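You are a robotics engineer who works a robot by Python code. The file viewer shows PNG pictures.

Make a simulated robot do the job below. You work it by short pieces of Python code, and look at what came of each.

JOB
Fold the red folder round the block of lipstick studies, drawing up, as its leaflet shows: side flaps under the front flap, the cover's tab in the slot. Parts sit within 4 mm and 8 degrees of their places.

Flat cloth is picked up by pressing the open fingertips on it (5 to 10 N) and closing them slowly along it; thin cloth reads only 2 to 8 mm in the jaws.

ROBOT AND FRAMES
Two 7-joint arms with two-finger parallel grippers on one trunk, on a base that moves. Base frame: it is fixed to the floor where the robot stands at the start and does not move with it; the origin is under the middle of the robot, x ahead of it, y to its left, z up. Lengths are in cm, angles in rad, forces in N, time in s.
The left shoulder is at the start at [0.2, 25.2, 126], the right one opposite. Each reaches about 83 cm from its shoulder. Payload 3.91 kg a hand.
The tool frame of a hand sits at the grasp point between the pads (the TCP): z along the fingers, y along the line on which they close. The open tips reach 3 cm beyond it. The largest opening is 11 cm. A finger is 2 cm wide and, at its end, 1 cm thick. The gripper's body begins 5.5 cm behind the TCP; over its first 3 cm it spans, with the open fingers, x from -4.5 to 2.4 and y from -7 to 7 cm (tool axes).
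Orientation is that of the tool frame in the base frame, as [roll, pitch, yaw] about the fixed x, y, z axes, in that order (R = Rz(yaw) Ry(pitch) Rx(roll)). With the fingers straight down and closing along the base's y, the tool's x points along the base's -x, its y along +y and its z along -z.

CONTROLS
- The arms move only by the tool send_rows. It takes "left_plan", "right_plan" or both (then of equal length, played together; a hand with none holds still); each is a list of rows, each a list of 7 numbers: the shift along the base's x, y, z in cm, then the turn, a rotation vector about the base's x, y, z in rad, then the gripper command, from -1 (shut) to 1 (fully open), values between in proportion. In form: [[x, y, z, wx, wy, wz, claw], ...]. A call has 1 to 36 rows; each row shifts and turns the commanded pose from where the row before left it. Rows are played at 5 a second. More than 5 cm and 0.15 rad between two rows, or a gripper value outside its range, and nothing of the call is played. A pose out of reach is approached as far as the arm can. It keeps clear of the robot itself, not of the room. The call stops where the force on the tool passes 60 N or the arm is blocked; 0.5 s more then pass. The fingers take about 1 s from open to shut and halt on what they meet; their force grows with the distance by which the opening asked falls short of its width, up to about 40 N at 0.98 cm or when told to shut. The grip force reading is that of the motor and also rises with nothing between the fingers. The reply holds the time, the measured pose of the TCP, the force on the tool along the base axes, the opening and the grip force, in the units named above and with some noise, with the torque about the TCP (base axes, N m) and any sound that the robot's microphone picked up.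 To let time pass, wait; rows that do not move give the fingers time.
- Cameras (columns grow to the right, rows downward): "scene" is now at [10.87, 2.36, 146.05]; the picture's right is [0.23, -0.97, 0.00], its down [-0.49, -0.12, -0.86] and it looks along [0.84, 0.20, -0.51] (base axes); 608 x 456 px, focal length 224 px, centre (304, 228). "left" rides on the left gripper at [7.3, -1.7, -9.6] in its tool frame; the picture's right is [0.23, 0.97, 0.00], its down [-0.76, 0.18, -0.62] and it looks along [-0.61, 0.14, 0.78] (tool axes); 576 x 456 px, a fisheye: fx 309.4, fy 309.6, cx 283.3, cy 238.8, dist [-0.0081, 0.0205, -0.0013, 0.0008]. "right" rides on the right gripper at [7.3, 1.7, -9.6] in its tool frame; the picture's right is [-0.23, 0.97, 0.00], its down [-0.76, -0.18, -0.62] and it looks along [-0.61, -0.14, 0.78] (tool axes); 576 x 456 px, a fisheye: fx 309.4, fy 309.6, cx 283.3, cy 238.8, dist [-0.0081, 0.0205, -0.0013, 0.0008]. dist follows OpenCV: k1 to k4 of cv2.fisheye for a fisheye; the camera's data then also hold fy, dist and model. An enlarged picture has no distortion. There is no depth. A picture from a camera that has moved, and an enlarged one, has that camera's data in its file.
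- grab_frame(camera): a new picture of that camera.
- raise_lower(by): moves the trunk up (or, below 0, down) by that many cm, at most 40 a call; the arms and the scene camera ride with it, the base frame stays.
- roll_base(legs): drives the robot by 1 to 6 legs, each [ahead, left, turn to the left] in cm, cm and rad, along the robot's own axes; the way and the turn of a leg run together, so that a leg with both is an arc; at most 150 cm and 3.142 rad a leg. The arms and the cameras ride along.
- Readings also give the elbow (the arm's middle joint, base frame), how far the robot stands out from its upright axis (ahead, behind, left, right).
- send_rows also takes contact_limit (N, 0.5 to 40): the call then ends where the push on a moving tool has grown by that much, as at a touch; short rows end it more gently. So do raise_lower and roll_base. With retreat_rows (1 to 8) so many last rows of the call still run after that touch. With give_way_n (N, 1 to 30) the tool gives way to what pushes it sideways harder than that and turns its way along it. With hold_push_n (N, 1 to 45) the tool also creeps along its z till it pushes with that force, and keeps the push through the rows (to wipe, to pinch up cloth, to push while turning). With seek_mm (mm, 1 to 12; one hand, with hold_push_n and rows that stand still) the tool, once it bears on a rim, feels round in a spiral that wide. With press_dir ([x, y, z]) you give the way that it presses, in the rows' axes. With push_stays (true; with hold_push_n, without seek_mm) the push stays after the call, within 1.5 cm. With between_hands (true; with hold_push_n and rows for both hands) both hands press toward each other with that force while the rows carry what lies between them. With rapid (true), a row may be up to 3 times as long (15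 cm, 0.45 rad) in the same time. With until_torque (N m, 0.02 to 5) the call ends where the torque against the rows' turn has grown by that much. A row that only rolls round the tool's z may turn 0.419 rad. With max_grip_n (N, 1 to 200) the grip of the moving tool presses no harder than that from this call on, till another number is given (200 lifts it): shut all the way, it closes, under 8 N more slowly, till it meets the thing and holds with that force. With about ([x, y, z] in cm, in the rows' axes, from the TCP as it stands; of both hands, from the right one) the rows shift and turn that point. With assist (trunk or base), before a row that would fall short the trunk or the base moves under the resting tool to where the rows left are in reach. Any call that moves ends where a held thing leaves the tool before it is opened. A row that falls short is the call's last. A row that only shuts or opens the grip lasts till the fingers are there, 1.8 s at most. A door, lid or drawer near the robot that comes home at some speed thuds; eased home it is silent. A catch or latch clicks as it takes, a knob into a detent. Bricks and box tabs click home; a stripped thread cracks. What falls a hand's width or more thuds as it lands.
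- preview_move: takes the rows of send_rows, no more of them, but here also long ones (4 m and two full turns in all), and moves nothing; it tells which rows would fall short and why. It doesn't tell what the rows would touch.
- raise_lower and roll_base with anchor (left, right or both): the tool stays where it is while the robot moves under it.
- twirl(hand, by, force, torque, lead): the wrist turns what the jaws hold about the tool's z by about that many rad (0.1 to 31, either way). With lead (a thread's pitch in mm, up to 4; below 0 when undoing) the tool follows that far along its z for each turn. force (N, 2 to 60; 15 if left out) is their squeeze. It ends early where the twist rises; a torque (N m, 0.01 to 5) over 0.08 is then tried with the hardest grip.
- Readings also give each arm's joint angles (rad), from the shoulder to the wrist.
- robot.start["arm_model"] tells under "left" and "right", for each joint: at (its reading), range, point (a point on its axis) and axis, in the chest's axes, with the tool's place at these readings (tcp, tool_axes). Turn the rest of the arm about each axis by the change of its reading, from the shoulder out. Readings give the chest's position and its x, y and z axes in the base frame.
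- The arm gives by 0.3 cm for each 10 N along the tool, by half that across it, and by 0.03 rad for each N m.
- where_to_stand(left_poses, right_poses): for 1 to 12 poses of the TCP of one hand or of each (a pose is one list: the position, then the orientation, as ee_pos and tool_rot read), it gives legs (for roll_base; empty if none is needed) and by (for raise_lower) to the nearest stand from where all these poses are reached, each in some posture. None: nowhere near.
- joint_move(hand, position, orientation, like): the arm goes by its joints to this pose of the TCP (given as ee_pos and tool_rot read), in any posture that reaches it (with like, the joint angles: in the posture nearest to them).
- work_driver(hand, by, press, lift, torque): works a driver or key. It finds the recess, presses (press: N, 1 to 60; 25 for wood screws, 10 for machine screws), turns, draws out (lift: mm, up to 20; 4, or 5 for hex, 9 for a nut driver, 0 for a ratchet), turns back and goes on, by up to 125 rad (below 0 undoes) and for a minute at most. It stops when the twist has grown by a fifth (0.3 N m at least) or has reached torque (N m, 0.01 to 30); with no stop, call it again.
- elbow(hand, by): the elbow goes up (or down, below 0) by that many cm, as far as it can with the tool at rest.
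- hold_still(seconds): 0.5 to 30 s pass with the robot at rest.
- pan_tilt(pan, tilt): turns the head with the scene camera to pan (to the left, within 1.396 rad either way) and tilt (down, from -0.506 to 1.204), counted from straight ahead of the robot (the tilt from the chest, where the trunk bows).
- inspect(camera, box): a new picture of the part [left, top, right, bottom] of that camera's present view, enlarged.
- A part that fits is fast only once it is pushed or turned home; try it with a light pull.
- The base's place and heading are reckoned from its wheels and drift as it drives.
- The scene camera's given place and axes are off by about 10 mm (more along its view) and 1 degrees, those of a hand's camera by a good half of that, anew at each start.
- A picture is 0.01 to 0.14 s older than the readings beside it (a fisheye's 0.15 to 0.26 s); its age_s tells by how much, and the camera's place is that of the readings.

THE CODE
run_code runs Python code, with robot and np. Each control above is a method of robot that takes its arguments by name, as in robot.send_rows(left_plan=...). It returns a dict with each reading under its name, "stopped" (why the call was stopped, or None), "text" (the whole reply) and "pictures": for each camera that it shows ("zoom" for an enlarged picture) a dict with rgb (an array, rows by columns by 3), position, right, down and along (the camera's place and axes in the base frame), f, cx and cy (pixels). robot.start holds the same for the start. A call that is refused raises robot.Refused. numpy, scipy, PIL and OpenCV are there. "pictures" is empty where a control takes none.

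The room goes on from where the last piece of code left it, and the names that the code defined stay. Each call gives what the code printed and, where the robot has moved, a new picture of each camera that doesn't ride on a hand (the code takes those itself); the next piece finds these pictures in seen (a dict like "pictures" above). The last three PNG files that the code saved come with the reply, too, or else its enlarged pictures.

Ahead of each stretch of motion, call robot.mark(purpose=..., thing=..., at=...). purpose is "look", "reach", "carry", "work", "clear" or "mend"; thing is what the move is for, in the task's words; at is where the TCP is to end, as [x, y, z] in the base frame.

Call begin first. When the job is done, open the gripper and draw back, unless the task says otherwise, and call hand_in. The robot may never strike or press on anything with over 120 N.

Request:
begin()

```text
The code runs in /workdir/runs/start0.
t: 0.0
left_ee_pos: [44.37, 18.07, 102.17]
left_tool_rot: [-3.141, 0.001, -3.14]
left_contact_force: [0.5, -0.2, 0.5]
left_wrist_torque: [-0.01, -0.03, 0.0]
left_gripper_width: 11.01
left_grasp_force: 0.2
left_joint angles: [1.538, 0.688, -1.515, 1.782, -1.695, 1.555, -2.047]
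left_elbow: [27.72, 44.13, 122.04]
right_ee_pos: [46.5, -27.69, 90.06]
right_tool_rot: [3.141, 0.001, -3.141]
right_contact_force: [-0.2, 1.3, -0.2]
right_wrist_torque: [0.03, 0.02, 0.0]
right_gripper_width: 10.99
right_grasp_force: 0.1
right_joint angles: [0.616, -0.178, 0.267, 1.581, -0.309, -2.011, -0.293]
right_elbow: [18.22, -19.94, 98.37]
trunk travel left (down, up): [-51.4, 0.0]
robot x, y, heading: [-0.08, -0.22, -0.005]
stands out: [51.2, 28.0, 50.6, 34.6]
chest position: [-1.69, -0.01, 126.24]
chest axes: [[0.9929, 0.0, -0.1193], [0.0, 1.0, 0.0], [0.1193, 0.0, 0.9929]]
head pan, tilt: [0.23, 0.531]
at 0 s; pictures: scene
```

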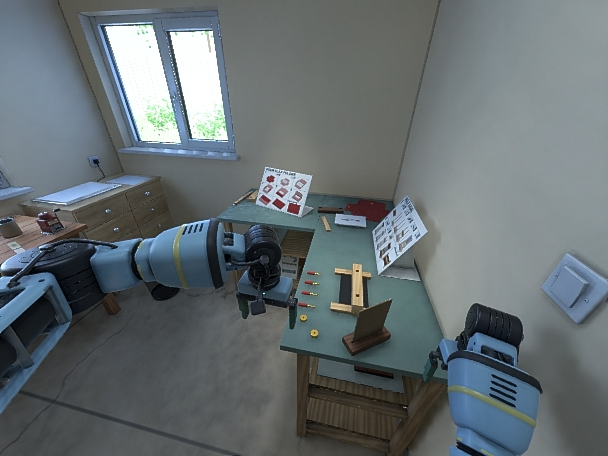

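```python
import numpy as np, cv2
from PIL import Image
print(robot.start.keys())
print(robot.start['arm_model'])
r=robot.inspect(camera='scene',box=[240,155,330,225])
r=robot.inspect(camera='scene',box=[305,180,405,255])
r=robot.inspect(camera='scene',box=[200,140,480,400])
```

```text
dict_keys(['stopped', 'text', 't', 'left_ee_pos', 'left_tool_rot', 'left_contact_force', 'left_wrist_torque', 'left_gripper_width', 'left_grasp_force', 'left_joint angles', 'left_elbow', 'right_ee_pos', 'right_tool_rot', 'right_contact_force', 'right_wrist_torque', 'right_gripper_width', 'right_grasp_force', 'right_joint angles', 'right_elbow', 'trunk travel left (down, up)', 'robot x, y, heading', 'stands out', 'chest position', 'chest axes', 'head pan, tilt', 'pictures', 'arm_model'])
{'left': {'at': [1.53694, 0.68714, -1.51512, 1.78268, -1.69541, 1.55491, -2.0471], 'range': [[-1.15192, 2.96706], [-0.40143, 2.56563], [-2.56563, 2.56563], [0.03491, 2.51327], [-2.86234, 2.86234], [-2.00713, 2.00713], [-3.00197, 3.00197]], 'point': [[2.0, 18.2, 0.0], [2.0, 25.2, 0.0], [9.71, 31.53, -0.26], [29.62, 44.0, -0.77], [36.79, 36.64, -0.44], [46.36, 18.09, 0.37], [47.02, 18.09, -5.09]], 'axis': [[0.0, -1.0, 0.0], [0.0339, 0.0, 0.9994], [-0.7726, -0.6343, 0.0262], [0.0015, -0.043, -0.9991], [-0.4583, 0.888, -0.0389], [0.8817, 0.4597, 0.106], [-0.1193, -0.0001, 0.9929]], 'slides': [False, False, False, False, False, False, False], 'tcp': [48.63, 18.09, -18.49], 'tool_axes': [[-0.9929, -0.0013, -0.1193], [-0.0014, 1.0, 0.0], [0.1193, 0.0001, -0.9929]]}, 'right': {'at': [0.61575, -0.1775, 0.26686, 1.58092, -0.30945, -2.00992, -0.29322], 'range': [[-1.15192, 2.96706], [-0.40143, 2.56563], [-2.56563, 2.56563], [0.03491, 2.51327], [-2.86234, 2.86234], [-2.00713, 2.00713], [-3.00197, 3.00197]], 'point':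 [[2.0, -18.2, 0.0], [2.0, -25.2, 0.0], [7.68, -23.44, -8.02], [23.36, -20.1, -25.18], [33.04, -22.15, -22.4], [49.93, -27.61, -11.39], [50.6, -27.61, -16.85]], 'axis': [[0.0, -1.0, 0.0], [-0.8164, 0.0, -0.5775], [0.5684, 0.1766, -0.8035], [-0.1169, -0.9494, -0.2914], [0.8086, -0.2613, 0.5271], [-0.2869, -0.9573, -0.0345], [0.1211, -0.0005, -0.9926]], 'slides': [False, False, False, False, False, False, False], 'tcp': [52.23, -27.62, -30.25], 'tool_axes': [[-0.9926, -0.0001, -0.1211], [0.0, 1.0, -0.0006], [0.1211, -0.0005, -0.9926]]}}
at 0 s; pictures: 002_zoom.png, 003_zoom.png, 004_zoom.png
```

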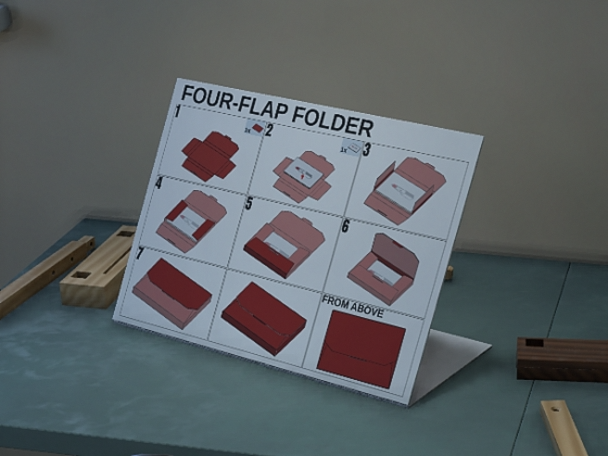

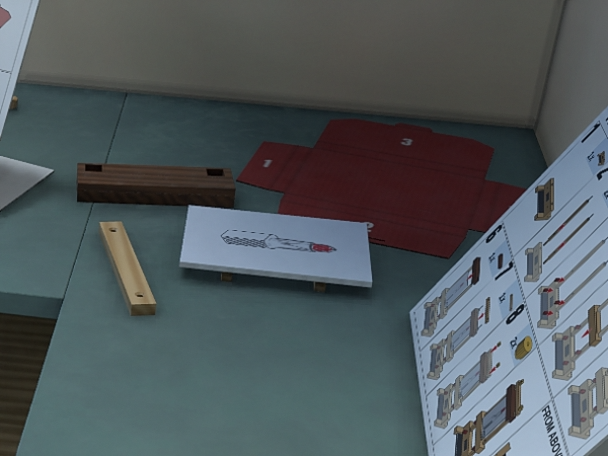

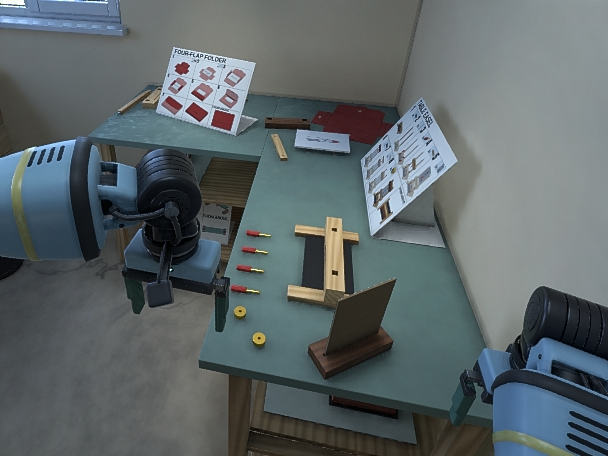

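```python
def save(p,name,scale=1):
    im=Image.fromarray(p['rgb'])
    if scale!=1: im=im.resize((int(im.width*scale),int(im.height*scale)),Image.LANCZOS)
    im.save(name)
L0=robot.grab_frame(camera='left')['pictures']['left']
R0=robot.grab_frame(camera='right')['pictures']['right']
S0=robot.grab_frame(camera='scene')['pictures']['scene']
print({k:v for k,v in L0.items() if k!='rgb'})
print({k:v for k,v in S0.items() if k!='rgb'})
save(L0,'l.png',1.5);save(R0,'r.png',1.5);save(S0,'s.png',2)
```

```text
{'position': array([ 37.07,  16.5 , 111.65]), 'right': array([-0.2293,  0.9733,  0.0012]), 'down': array([0.7609, 0.1784, 0.6238]), 'along': array([ 0.607 ,  0.1439, -0.7816]), 'f': 309.4, 'cx': 283.3, 'cy': 238.8, 'fy': 309.6, 'dist': array([-0.0081,  0.0205, -0.0013,  0.0008]), 'model': 'fisheye', 'age_s': 0.258}
{'position': array([ 10.87,   2.36, 146.05]), 'right': array([ 0.2281, -0.9736,  0.    ]), 'down': array([-0.4924, -0.1154, -0.8627]), 'along': array([ 0.84  ,  0.1968, -0.5057]), 'f': 224.0, 'cx': 304.0, 'cy': 228.0, 'age_s': 0.024}
at 0 s; pictures: l.png, r.png, s.png
```

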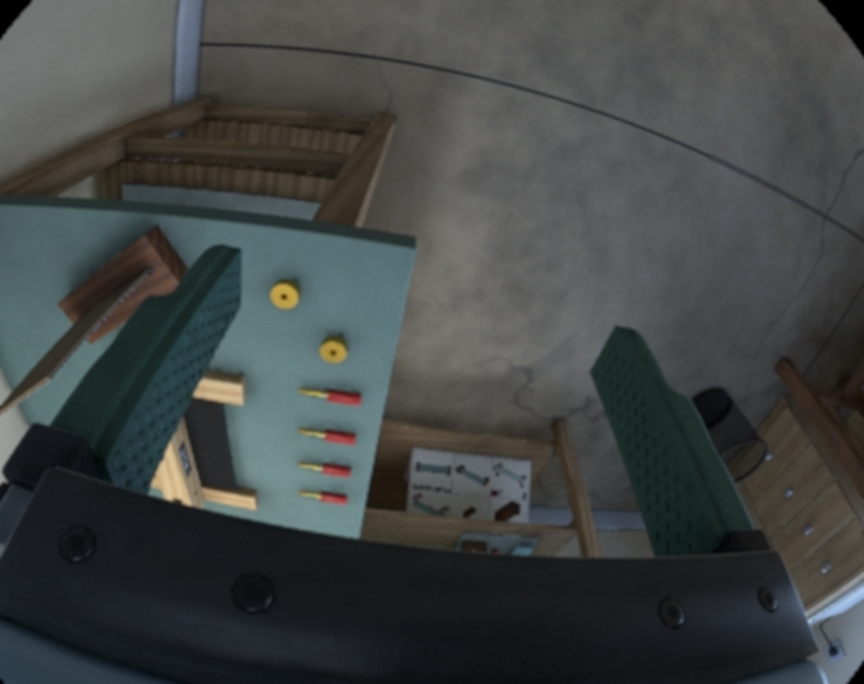

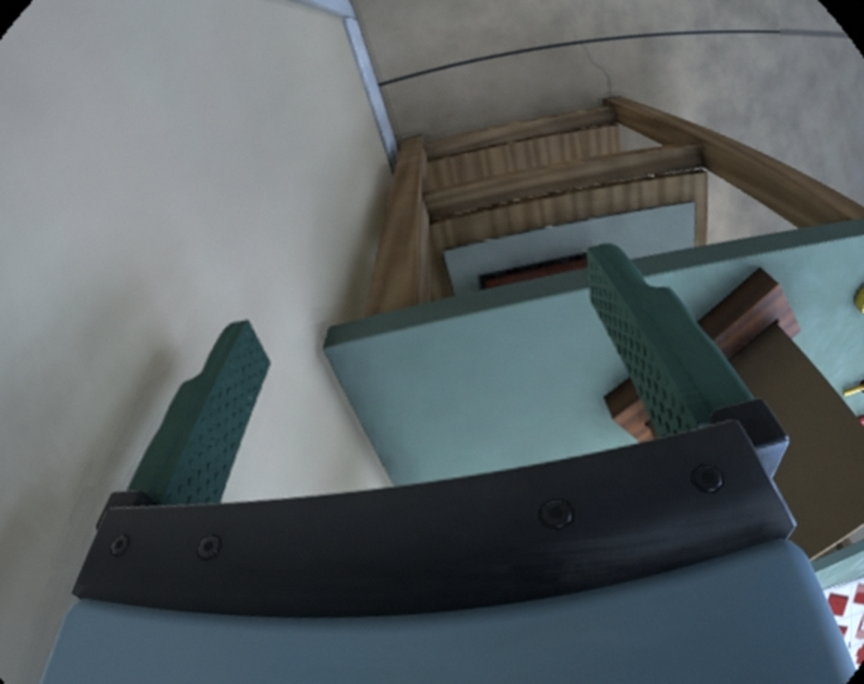

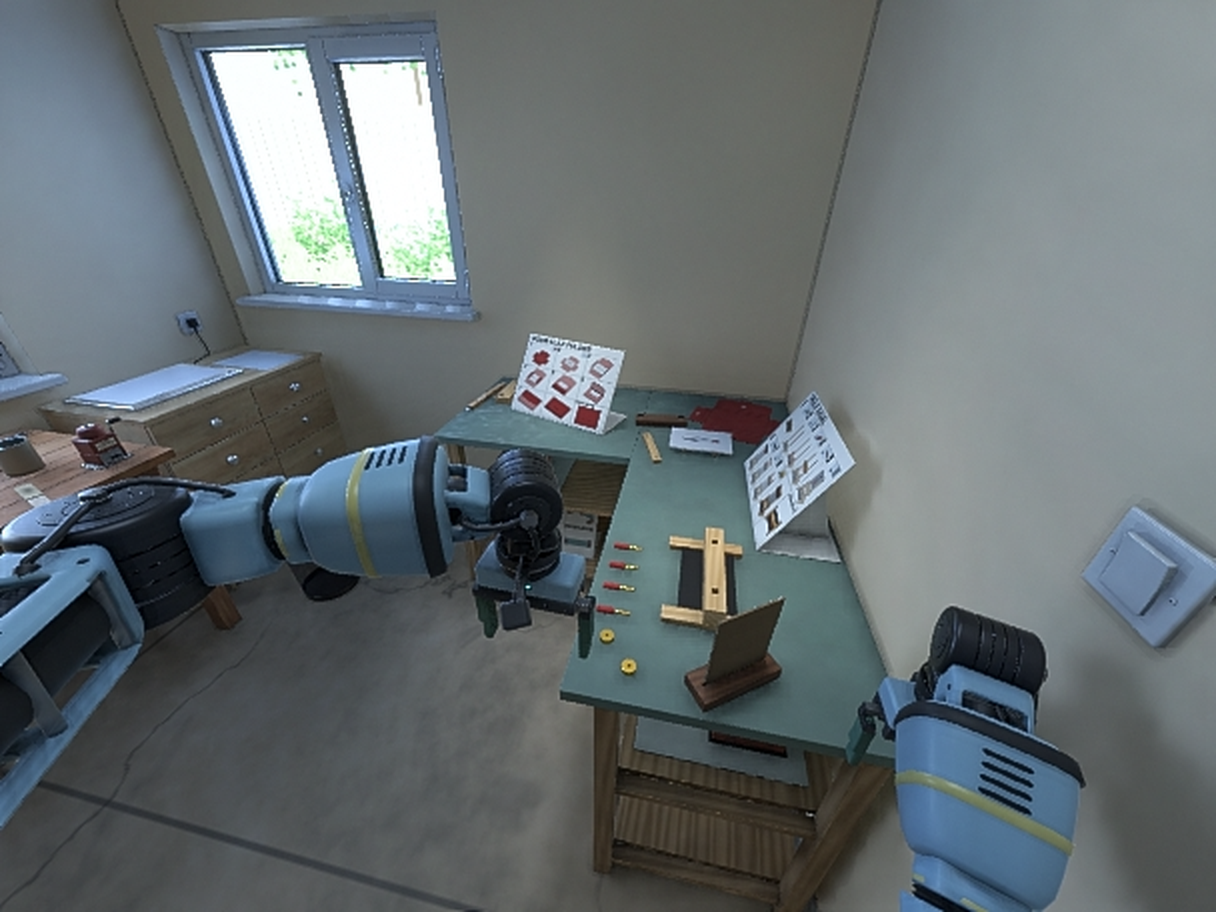

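```python
r=robot.inspect(camera='scene',box=[258,168,312,200])
r=robot.inspect(camera='scene',box=[254,185,308,220])
r=robot.inspect(camera='scene',box=[330,190,394,235])
```

```text
at 0 s; pictures: 008_zoom.png, 009_zoom.png, 010_zoom.png
```

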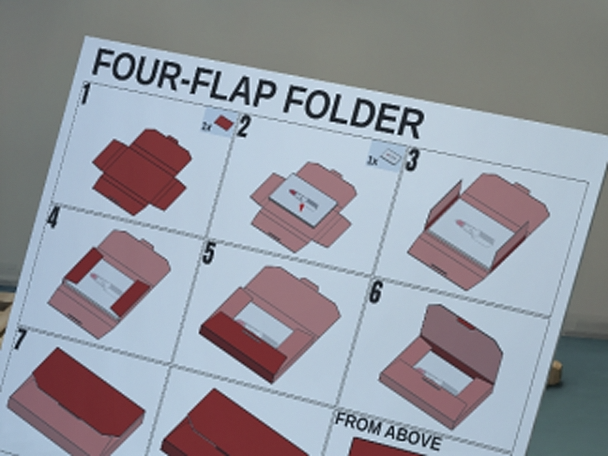

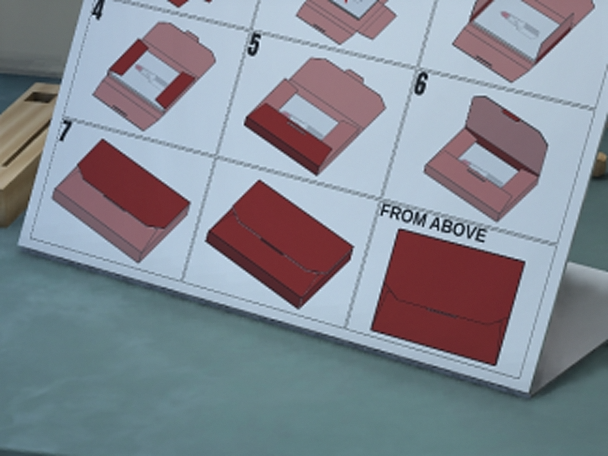

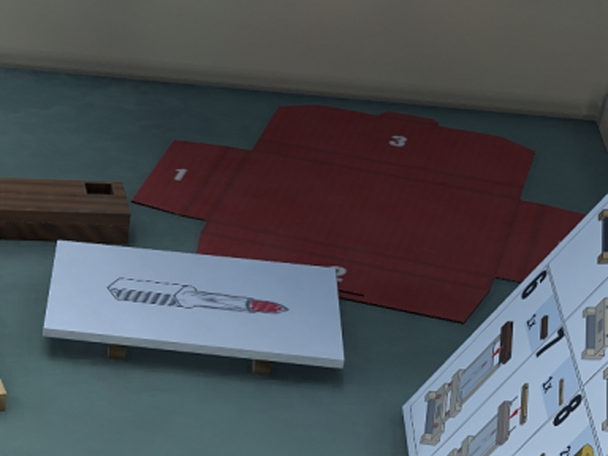

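```python
def ray(p,u,v):
    if p.get('model')=='fisheye':
        K=np.array([[p['f'],0,p['cx']],[0,p['fy'],p['cy']],[0,0,1.]])
        x=(u-p['cx'])/p['f'];y=(v-p['cy'])/p['fy'];td=np.hypot(x,y);k=p['dist'];t=td
        for _ in range(20):
            t=t-(t*(1+k[0]*t**2+k[1]*t**4+k[2]*t**6+k[3]*t**8)-td)/(1+3*k[0]*t**2+5*k[1]*t**4+7*k[2]*t**6+9*k[3]*t**8)
        s=np.sin(t)/max(td,1e-9)
        d=x*s*np.array(p['right'])+y*s*np.array(p['down'])+np.cos(t)*np.array(p['along'])
    else:
        d=(u-p['cx'])/p['f']*np.array(p['right'])+(v-p['cy'])/p['f']*np.array(p['down'])+np.array(p['along'])
    return np.array(p['position'],float),d/np.linalg.norm(d)
def onz(p,u,v,z):
    o,d=ray(p,u,v);return o+d*(z-o[2])/d[2]
def tri(*obs):
    A=np.zeros((3,3));b=np.zeros(3);rs=[ray(*o) for o in obs]
    for o,d in rs:
        M=np.eye(3)-np.outer(d,d);A+=M;b+=M@o
    X=np.linalg.solve(A,b)
    return X,[round(float(np.linalg.norm(np.cross(X-o,d))),2) for o,d in rs]
def proj(p,X):
    X=np.asarray(X,float);q=X-np.array(p['position'])
    x=q@np.array(p['right']);y=q@np.array(p['down']);z=q@np.array(p['along'])
    if p.get('model')=='fisheye':
        r=np.hypot(x,y);t=np.arctan2(r,z);k=p['dist'];td=t*(1+k[0]*t**2+k[1]*t**4+k[2]*t**6+k[3]*t**8)
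        s=td/np.maximum(r,1e-9)
        return np.stack([p['cx']+p['f']*x*s,p['cy']+p['fy']*y*s],-1)
    zz=np.where(z>1e-6,z,1e-6)
    return np.stack([p['cx']+p['f']*x/zz,p['cy']+p['f']*y/zz],-1)
def ortho(p,x0,x1,y0,y1,z,ppc=5,grid=10,name=None,gain=1):
    # x up, y left
    xs=x1-(np.arange(int((x1-x0)*ppc))+.5)/ppc; ys=y1-(np.arange(int((y1-y0)*ppc))+.5)/ppc
    X,Y=np.meshgrid(xs,ys,indexing='ij');uv=proj(p,np.stack([X,Y,np.full_like(X,z)],-1)).astype(np.float32)
    im=cv2.remap(p['rgb'],uv[...,0],uv[...,1],cv2.INTER_CUBIC)
    im=np.clip(im.astype(float)*gain,0,255).astype(np.uint8)
    if grid:
        ov=im.copy()
        for x in np.arange(np.ceil(x0/grid)*grid,x1,grid):
            v=int((x1-x)*ppc);cv2.line(ov,(0,v),(im.shape[1],v),(255,255,0),1);cv2.putText(im,'%g'%x,(2,v-2),0,.4,(255,255,0),1)
        for y in np.arange(np.ceil(y0/grid)*grid,y1,grid):
            u=int((y1-y)*ppc);cv2.line(ov,(u,0),(u,im.shape[0]),(255,255,0),1);cv2.putText(im,'%g'%y,(u+2,12),0,.4,(255,255,0),1)
        im=cv2.addWeighted(im,.75,ov,.25,0)
    if name: Image.fromarray(im).save(name)
    return im
np.set_printoptions(precision=2,suppress=True,linewidth=160)
print(tri((S0,628/2,667/2),(L0,284/1.5,296/1.5)))
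print(tri((S0,606/2,636/2),(L0,333/1.5,351/1.5)))
print(tri((S0,560/2,691/2),(L0,416/1.5,248/1.5)))
print(onz(S0,602/2,872/2,0),onz(L0,392/1.5,117/1.5,0),onz(R0,612/1.5,98/1.5,0))
```

```text
(array([57.35,  9.63, 79.19]), [0.96, 0.96])
(array([60.43, 14.32, 81.51]), [0.82, 0.82])
(array([54.08, 20.31, 73.01]), [0.78, 0.78])
[53.31 13.84  0.  ] [55.56 13.1   0.  ] [56.59 10.93  0.  ]
at 0 s; pictures: none, as the robot has not moved
```

```python
print(tri((S0,628/2,667/2),(L0,284/1.5,296/1.5),(R0,868/1.5,298/1.5)))
print(tri((S0,702/2,703/2),(L0,157/1.5,232/1.5),(R0,762/1.5,270/1.5)))
print(tri((L0,157/1.5,232/1.5),(R0,762/1.5,270/1.5)))
ortho(S0,30,230,-70,130,75,ppc=5,name='o.png');
```

```text
(array([60.73,  9.26, 74.42]), [1.43, 1.05, 0.43])
(array([56.6 , -4.09, 74.1 ]), [1.3, 0.96, 0.53])
(array([56.65, -4.92, 74.43]), [0.18, 0.18])
at 0 s; pictures: o.png
```

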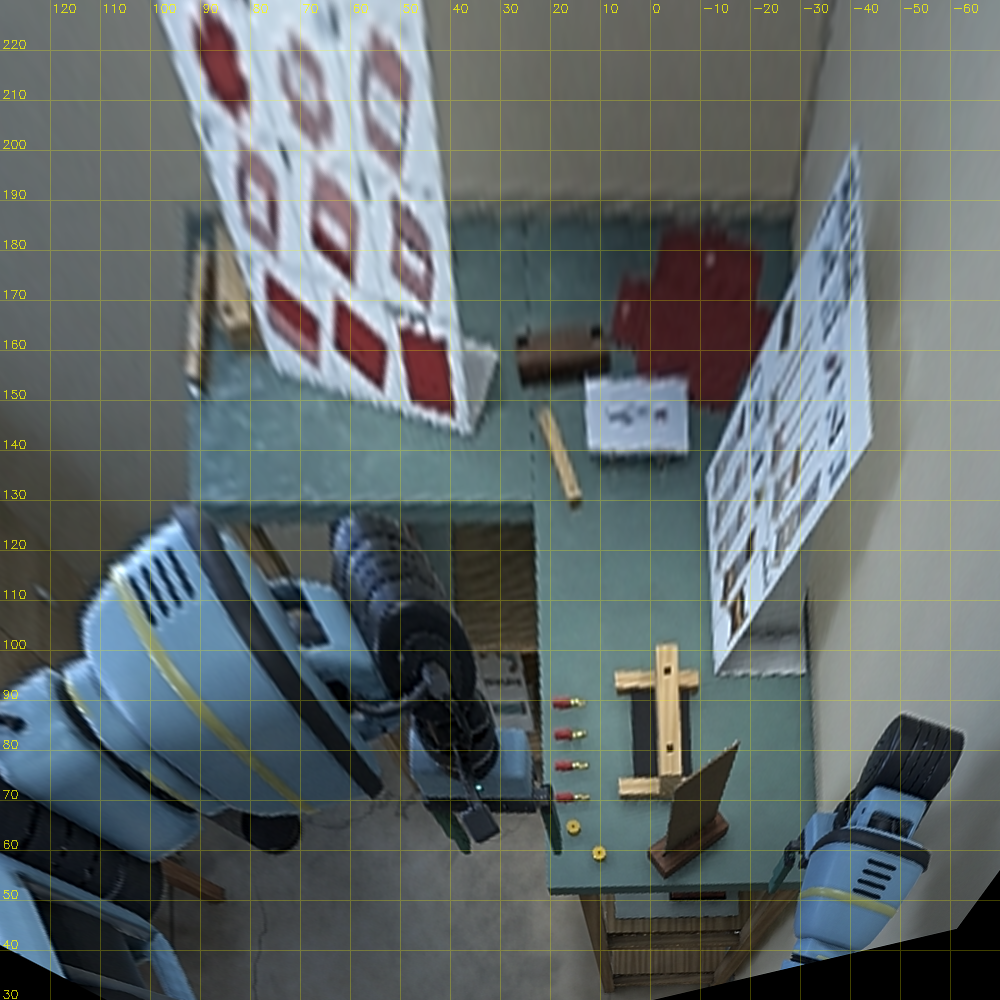

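```python
from scipy.spatial.transform import Rotation as Rot
def rpy(R): return Rot.from_matrix(R).as_euler('xyz')
def Rm(e): return Rot.from_euler('xyz',e).as_matrix()
def toolR(z,y):
    z=np.array(z,float);z/=np.linalg.norm(z);y=np.array(y,float);y-=z*(y@z);y/=np.linalg.norm(y)
    return np.stack([np.cross(y,z),y,z],1)
down=[np.pi,0,np.pi]
for P in [[147,3,78],[170,-11,76],[185,-14,76]]:
    for h in ['left_poses','right_poses']:
        try:
            r=robot.where_to_stand(**{h:[P+down]});print(P,h,r['text'])
        except Exception as e: print(e)
z1=robot.inspect(camera='scene',box=[315,190,395,240])['pictures']['zoom']
ortho(z1,130,195,-35,35,73,ppc=14,grid=5,name='o.png',gain=1.6);
```

```text
[147, 3, 78] left_poses legs: [[97.5, 45.0, 0.0], [0.0, 0.0, -1.047]]
by: -30.0
[147, 3, 78] right_poses legs: [[97.5, 45.0, 0.0]]
by: -10.0
[170, -11, 76] left_poses legs: [[112.5, 45.0, 0.0], [0.0, 0.0, -1.571]]
by: -40.0
[170, -11, 76] right_poses legs: [[112.5, 45.0, 0.0], [0.0, 0.0, 0.262]]
by: -40.0
[185, -14, 76] left_poses legs: None
by: None
[185, -14, 76] right_poses legs: None
by: None
at 0 s; pictures: scene, o.png
```

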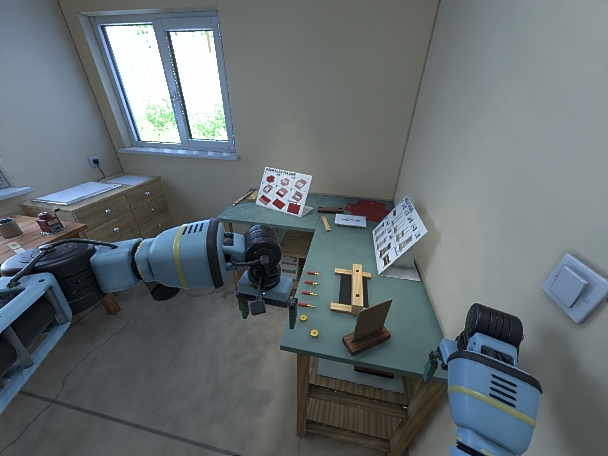

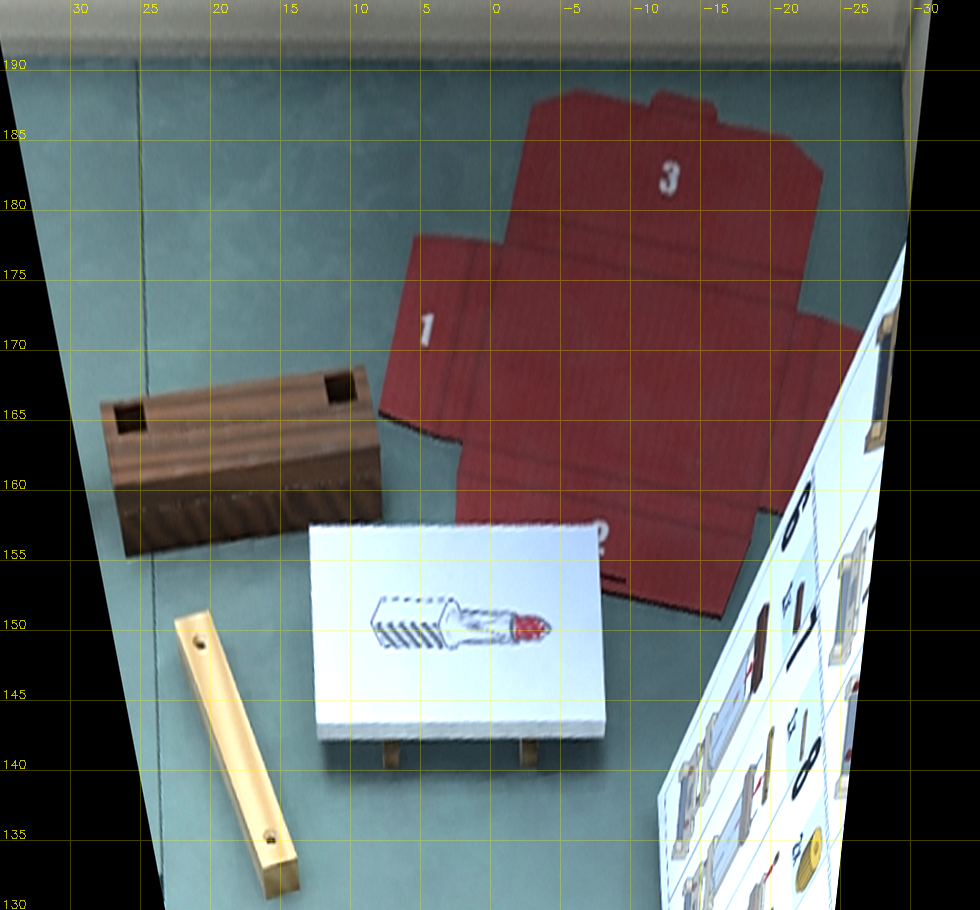

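```python
ortho(S0,0,220,-60,200,0,ppc=4,grid=20,name='o.png',gain=1.3);
r=robot.preview_move(right_plan=[[-5,5,15,0,0,0,1]]);print(r)
# leaflet corners
for nm,uv in dict(bl=(511,408),br=(604,434),tl=(530,333),tr=(626,351)).items():
    print(nm,onz(S0,uv[0]/2,uv[1]/2,73),onz(S0,uv[0]/2,uv[1]/2,99))
for nm,uv in dict(b_far=(743,464),b_near=(757,551),t_far=(814,392),t_near=(856,463)).items():
    print(nm,onz(S0,uv[0]/2,uv[1]/2,73),onz(S0,uv[0]/2,uv[1]/2,99))
```

```text
{'stopped': None, 'text': "right hand would fall short: row 1 (row 1: the arm would meet the robot's body; short by 16.1 cm and 0.0 rad; another posture of the arm reaches the last pose; with assist the robot looks for a place from which the rows are in reach)", 'right hand would fall short': "row 1 (row 1: the arm would meet the robot's body; short by 16.1 cm and 0.0 rad; another posture of the arm reaches the last pose; with assist the robot looks for a place from which the rows are in reach)", 'pictures': {}}
bl [159.95  76.59  73.  ] [106.89  50.17  99.  ]
br [146.8   35.65  73.  ] [98.42 23.8  99.  ]
tl [265.06 110.5   73.  ] [174.59  72.01  99.  ]
tr [243.03  46.82  73.  ] [160.4  31.   99. ]
b_far [137.03 -11.47  73.  ] [92.12 -6.55 99.  ]
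b_near [ 96.95 -13.71  73.  ] [66.31 -7.99 99.  ]
t_far [204.78 -42.41  73.  ] [135.76 -26.48  99.  ]
t_near [145.74 -46.04  73.  ] [ 97.74 -28.81  99.  ]
at 0 s; pictures: scene, o.png
```

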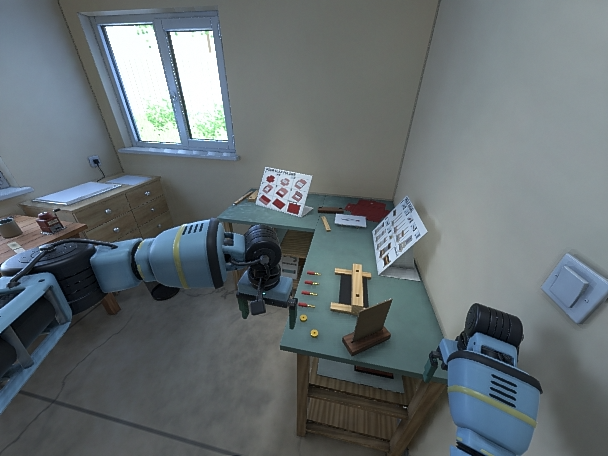

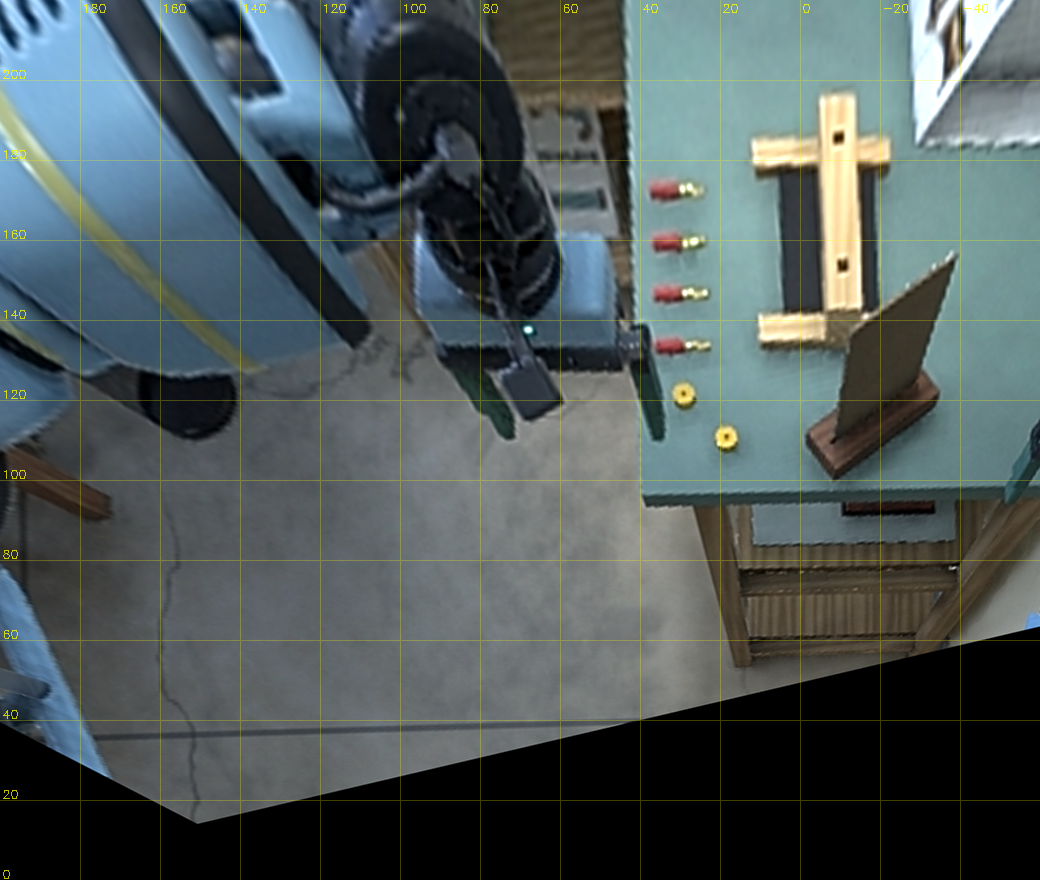

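```python
AM=robot.start['arm_model']
def fk(hand,q,cp,cR):
    m=AM[hand];R=np.eye(3);t=np.zeros(3);pts=[]
    for i in range(7):
        a=np.array(m['axis'][i]);a/=np.linalg.norm(a);p=np.array(m['point'][i])
        pts.append(R@p+t)
        Ri=Rot.from_rotvec(a*(q[i]-m['at'][i])).as_matrix()
        t=t+R@(p-Ri@p);R=R@Ri
    tcp=R@np.array(m['tcp'])+t;TR=R@np.array(m['tool_axes']).T
    return cp+cR@tcp,cR@TR,np.array([cp+cR@p for p in pts])
def chest(r): return np.array(r['chest position']),np.array(r['chest axes']).T
st=robot.start
for h in ['left','right']:
    P,R,pts=fk(h,st[h+'_joint angles'],*chest(st));print(P,rpy(R),pts[3],pts[5])
import time
for P in [[175,-13,76],[180,-13,76],[165,-25,76],[160,-10,76],[150,-5,76]]:
    for h in ['right_poses']:
        r=robot.where_to_stand(**{h:[P+down]});print(P,h,r['legs'],r['by'])
def tilt_pose(P,yaw,tilt):
    # fingers pointing toward yaw, tilt from vertical; camera on the robot's side/under
    z=np.array([np.cos(yaw)*np.sin(tilt),np.sin(yaw)*np.sin(tilt),-np.cos(tilt)]);y=np.array([-np.sin(yaw),np.cos(yaw),0])
    return list(P)+list(rpy(toolR(z,y)))
for P in [[170,-11,76],[185,-14,76],[165,-25,76]]:
  for tl in [0.5,0.9]:
    r=robot.where_to_stand(right_poses=[tilt_pose(P,-0.6,tl)]);print(P,tl,r['legs'],r['by'])
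    r=robot.where_to_stand(right_poses=[tilt_pose(P,-0.6,tl)],left_poses=[tilt_pose(np.array(P)+[0,15,0],-0.9,tl)]);print('  both',r['legs'],r['by'])
```

```text
[ 44.43  18.13 102.13] [ 3.14  0.   -3.14] [ 27.62  44.01 121.97] [ 44.41  18.13 121.12]
[ 46.55 -27.59  89.99] [ 3.14  0.   -3.14] [ 18.51 -20.09  98.46] [ 46.53 -27.61 108.99]
[175, -13, 76] right_poses [[112.5, 45.0, 0.0], [0.0, 0.0, 0.262]] -40.0
[180, -13, 76] right_poses None None
[165, -25, 76] right_poses [[112.5, 45.0, 0.0]] -40.0
[160, -10, 76] right_poses [[112.5, 45.0, 0.0]] -20.0
[150, -5, 76] right_poses [[105.0, 45.0, 0.0]] -10.0
[170, -11, 76] 0.5 [[112.5, 45.0, 0.0]] -20.0
  both [[112.5, 45.0, 0.0], [0.0, 0.0, -0.524]] -30.0
[170, -11, 76] 0.9 [[105.0, 45.0, 0.0]] -30.0
  both [[112.5, 45.0, 0.0], [0.0, 0.0, -0.524]] -30.0
[185, -14, 76] 0.5 [[112.5, 45.0, 0.0], [0.0, 0.0, 0.262]] -40.0
  both None None
[185, -14, 76] 0.9 [[112.5, 45.0, 0.0], [0.0, 0.0, 0.262]] -40.0
  both None None
[165, -25, 76] 0.5 [[112.5, 45.0, 0.0]] -40.0
  both None None
[165, -25, 76] 0.9 [[112.5, 45.0, 0.0]] -20.0
  both None None
at 0 s; pictures: scene
```

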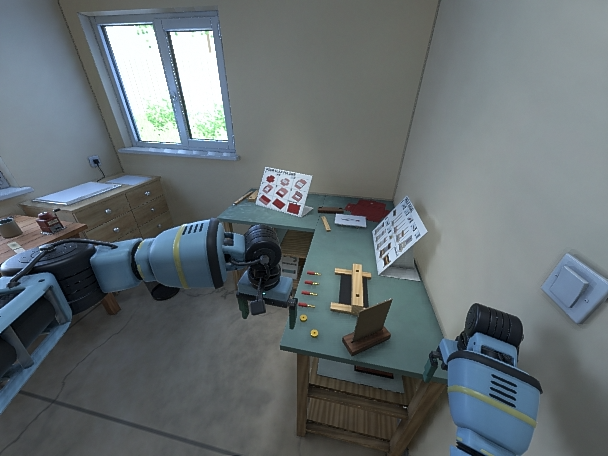

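```python
robot.mark(purpose='reach',thing='block of lipstick studies',at=[125,1,90])
r=robot.roll_base(legs=[[0,35,0],[45,21,0],[25,0,0],[32.8,3.8,-0.6]]);print(r['text'])
r=robot.pan_tilt(pan=-0.1,tilt=0.62);print(r['text'])
```

```text
t: 9.6
left_ee_pos: [146.76, 40.59, 102.08]
left_tool_rot: [-3.14, -0.001, 2.554]
left_contact_force: [-0.5, -0.4, -0.2]
left_wrist_torque: [0.01, -0.01, 0.01]
left_gripper_width: 11.01
left_grasp_force: 0.1
left_joint angles: [1.538, 0.688, -1.515, 1.782, -1.696, 1.555, -2.047]
left_elbow: [147.06, 71.22, 121.94]
right_ee_pos: [123.22, 1.33, 89.93]
right_tool_rot: [3.141, 0.002, 2.558]
right_contact_force: [-0.5, -0.1, -0.6]
right_wrist_torque: [-0.02, 0.01, -0.02]
right_gripper_width: 10.99
right_grasp_force: 0.1
right_joint angles: [0.616, -0.178, 0.267, 1.581, -0.309, -2.011, -0.293]
right_elbow: [103.81, 23.14, 98.47]
trunk travel left (down, up): [-51.4, 0.0]
robot x, y, heading: [99.88, 50.25, -0.585]
stands out: [51.3, 28.0, 50.7, 34.6]
chest position: [98.29, 50.9, 126.26]
chest axes: [[0.8266, -0.5498, -0.12], [0.5538, 0.8327, -0.0001], [0.1, -0.0664, 0.9928]]
head pan, tilt: [0.23, 0.531]
t: 10.8
left_ee_pos: [146.73, 40.6, 102.12]
left_tool_rot: [-3.14, -0.001, 2.554]
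left_contact_force: [0.2, 1.2, -0.6]
left_wrist_torque: [0.0, 0.0, -0.01]
left_gripper_width: 11.01
left_grasp_force: 0.0
left_joint angles: [1.538, 0.688, -1.515, 1.782, -1.695, 1.555, -2.047]
left_elbow: [147.3, 71.5, 121.97]
right_ee_pos: [123.19, 1.34, 89.97]
right_tool_rot: [3.141, 0.002, 2.558]
right_contact_force: [0.0, -0.4, -0.5]
right_wrist_torque: [-0.01, 0.02, -0.04]
right_gripper_width: 10.99
right_grasp_force: 0.0
right_joint angles: [0.616, -0.178, 0.267, 1.581, -0.309, -2.011, -0.293]
right_elbow: [103.97, 23.03, 98.58]
trunk travel left (down, up): [-51.4, 0.0]
robot x, y, heading: [99.9, 50.24, -0.585]
stands out: [51.2, 28.0, 50.7, 34.6]
chest position: [98.24, 50.93, 126.26]
chest axes: [[0.8266, -0.55, -0.1193], [0.554, 0.8325, 0.0], [0.0993, -0.0661, 0.9929]]
head pan, tilt: [-0.099, 0.621]
at 11 s; pictures: scene
```

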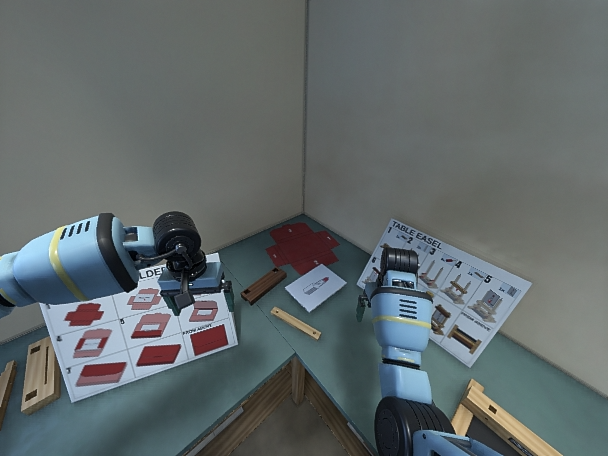

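```python
S1=robot.grab_frame(camera='scene')['pictures']['scene']
print({k:v for k,v in S1.items() if k!='rgb'})
Z1=robot.inspect(camera='scene',box=[254,208,356,284])['pictures']['zoom']
Z2=robot.inspect(camera='scene',box=[234,250,354,345])['pictures']['zoom']
Z3=robot.inspect(camera='scene',box=[40,250,245,405])['pictures']['zoom']
def bright(p,name,scale=2,gamma=0.7):
    a=(255*(p['rgb']/255.)**gamma).astype(np.uint8)
    Image.fromarray(a).resize((int(a.shape[1]*scale),int(a.shape[0]*scale)),Image.LANCZOS).save(name)
bright(Z1,'a.png');bright(Z2,'b.png');bright(Z3,'c.png')
```

```text
{'position': array([108.15,  43.22, 145.13]), 'right': array([-0.63, -0.77,  0.  ]), 'down': array([-0.45,  0.37, -0.81]), 'along': array([ 0.63, -0.52, -0.58]), 'f': 224.0, 'cx': 304.0, 'cy': 228.0, 'age_s': 0.029}
at 11 s; pictures: a.png, b.png, c.png
```

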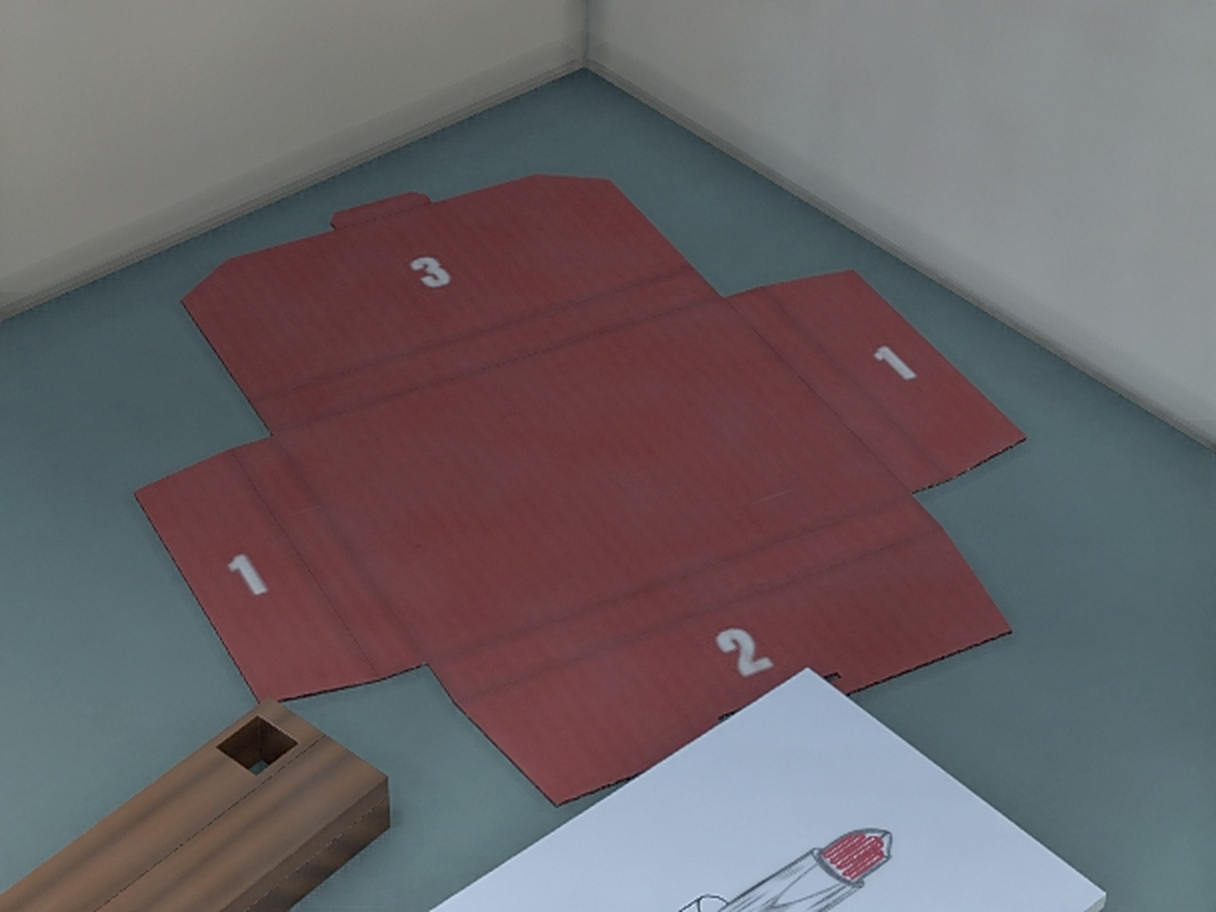

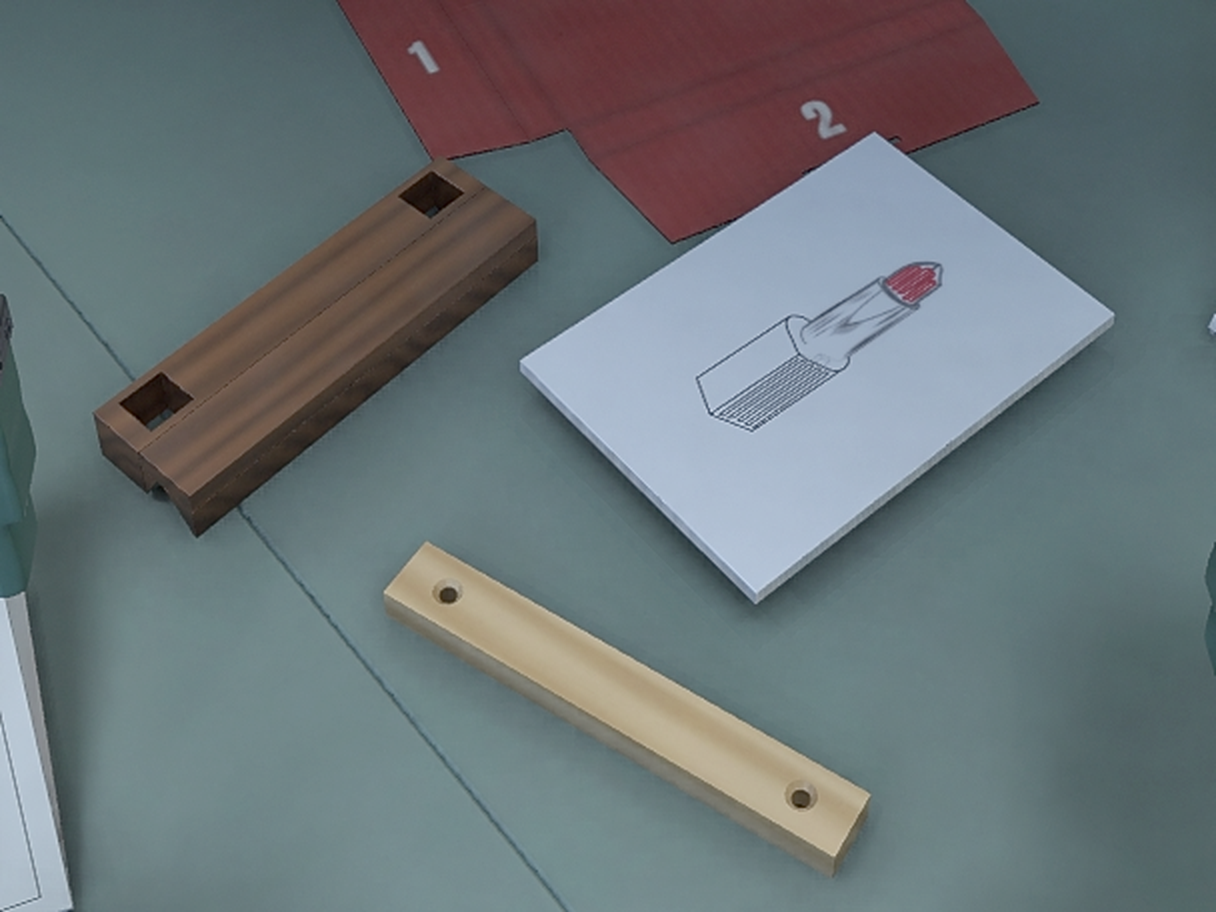

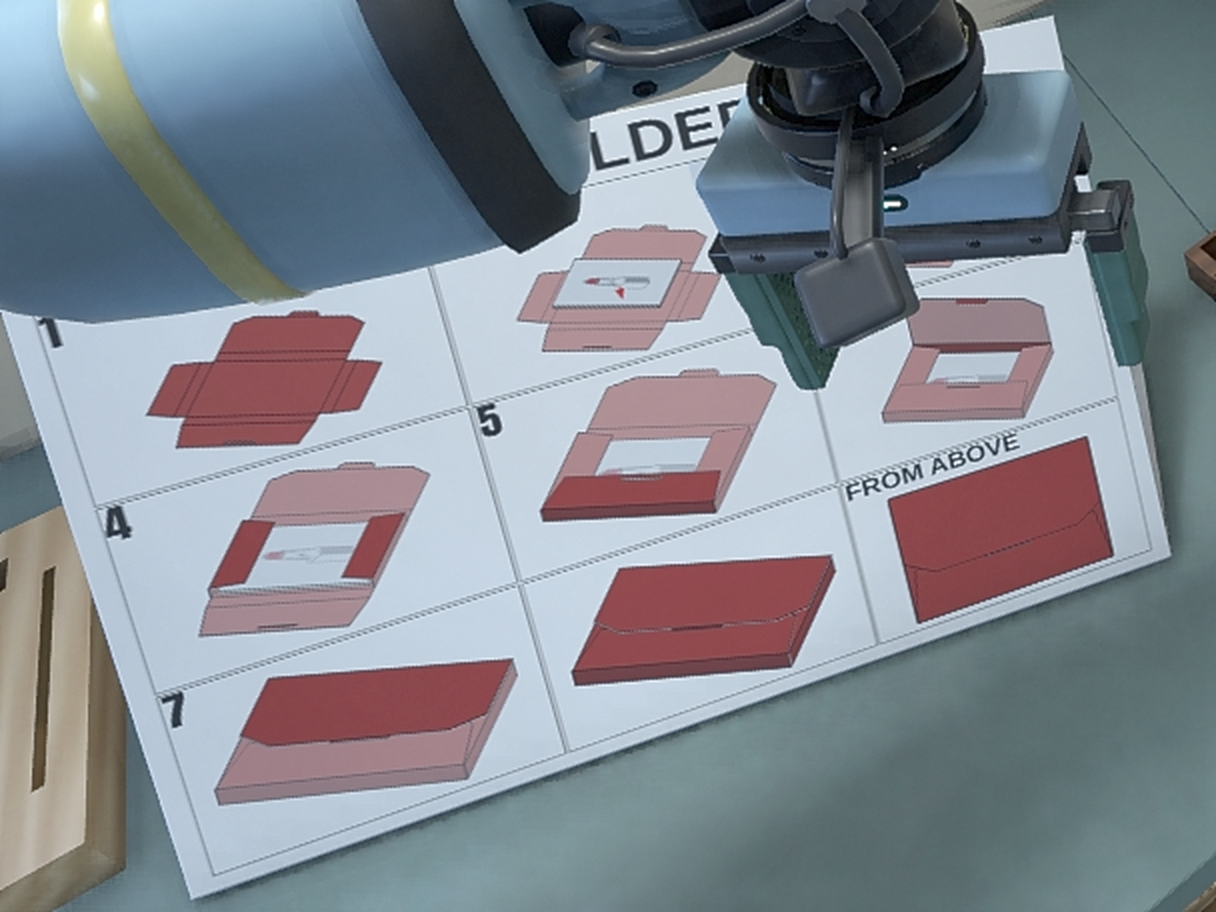

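```python
L1=robot.grab_frame(camera='left')['pictures']['left']
R1=robot.grab_frame(camera='right')['pictures']['right']
Z4=robot.inspect(camera='scene',box=[120,280,200,340])['pictures']['zoom']
bright(L1,'a.png',2);bright(R1,'b.png',2);bright(Z4,'c.png',2,1)
```

```text
at 11 s; pictures: a.png, b.png, c.png
```

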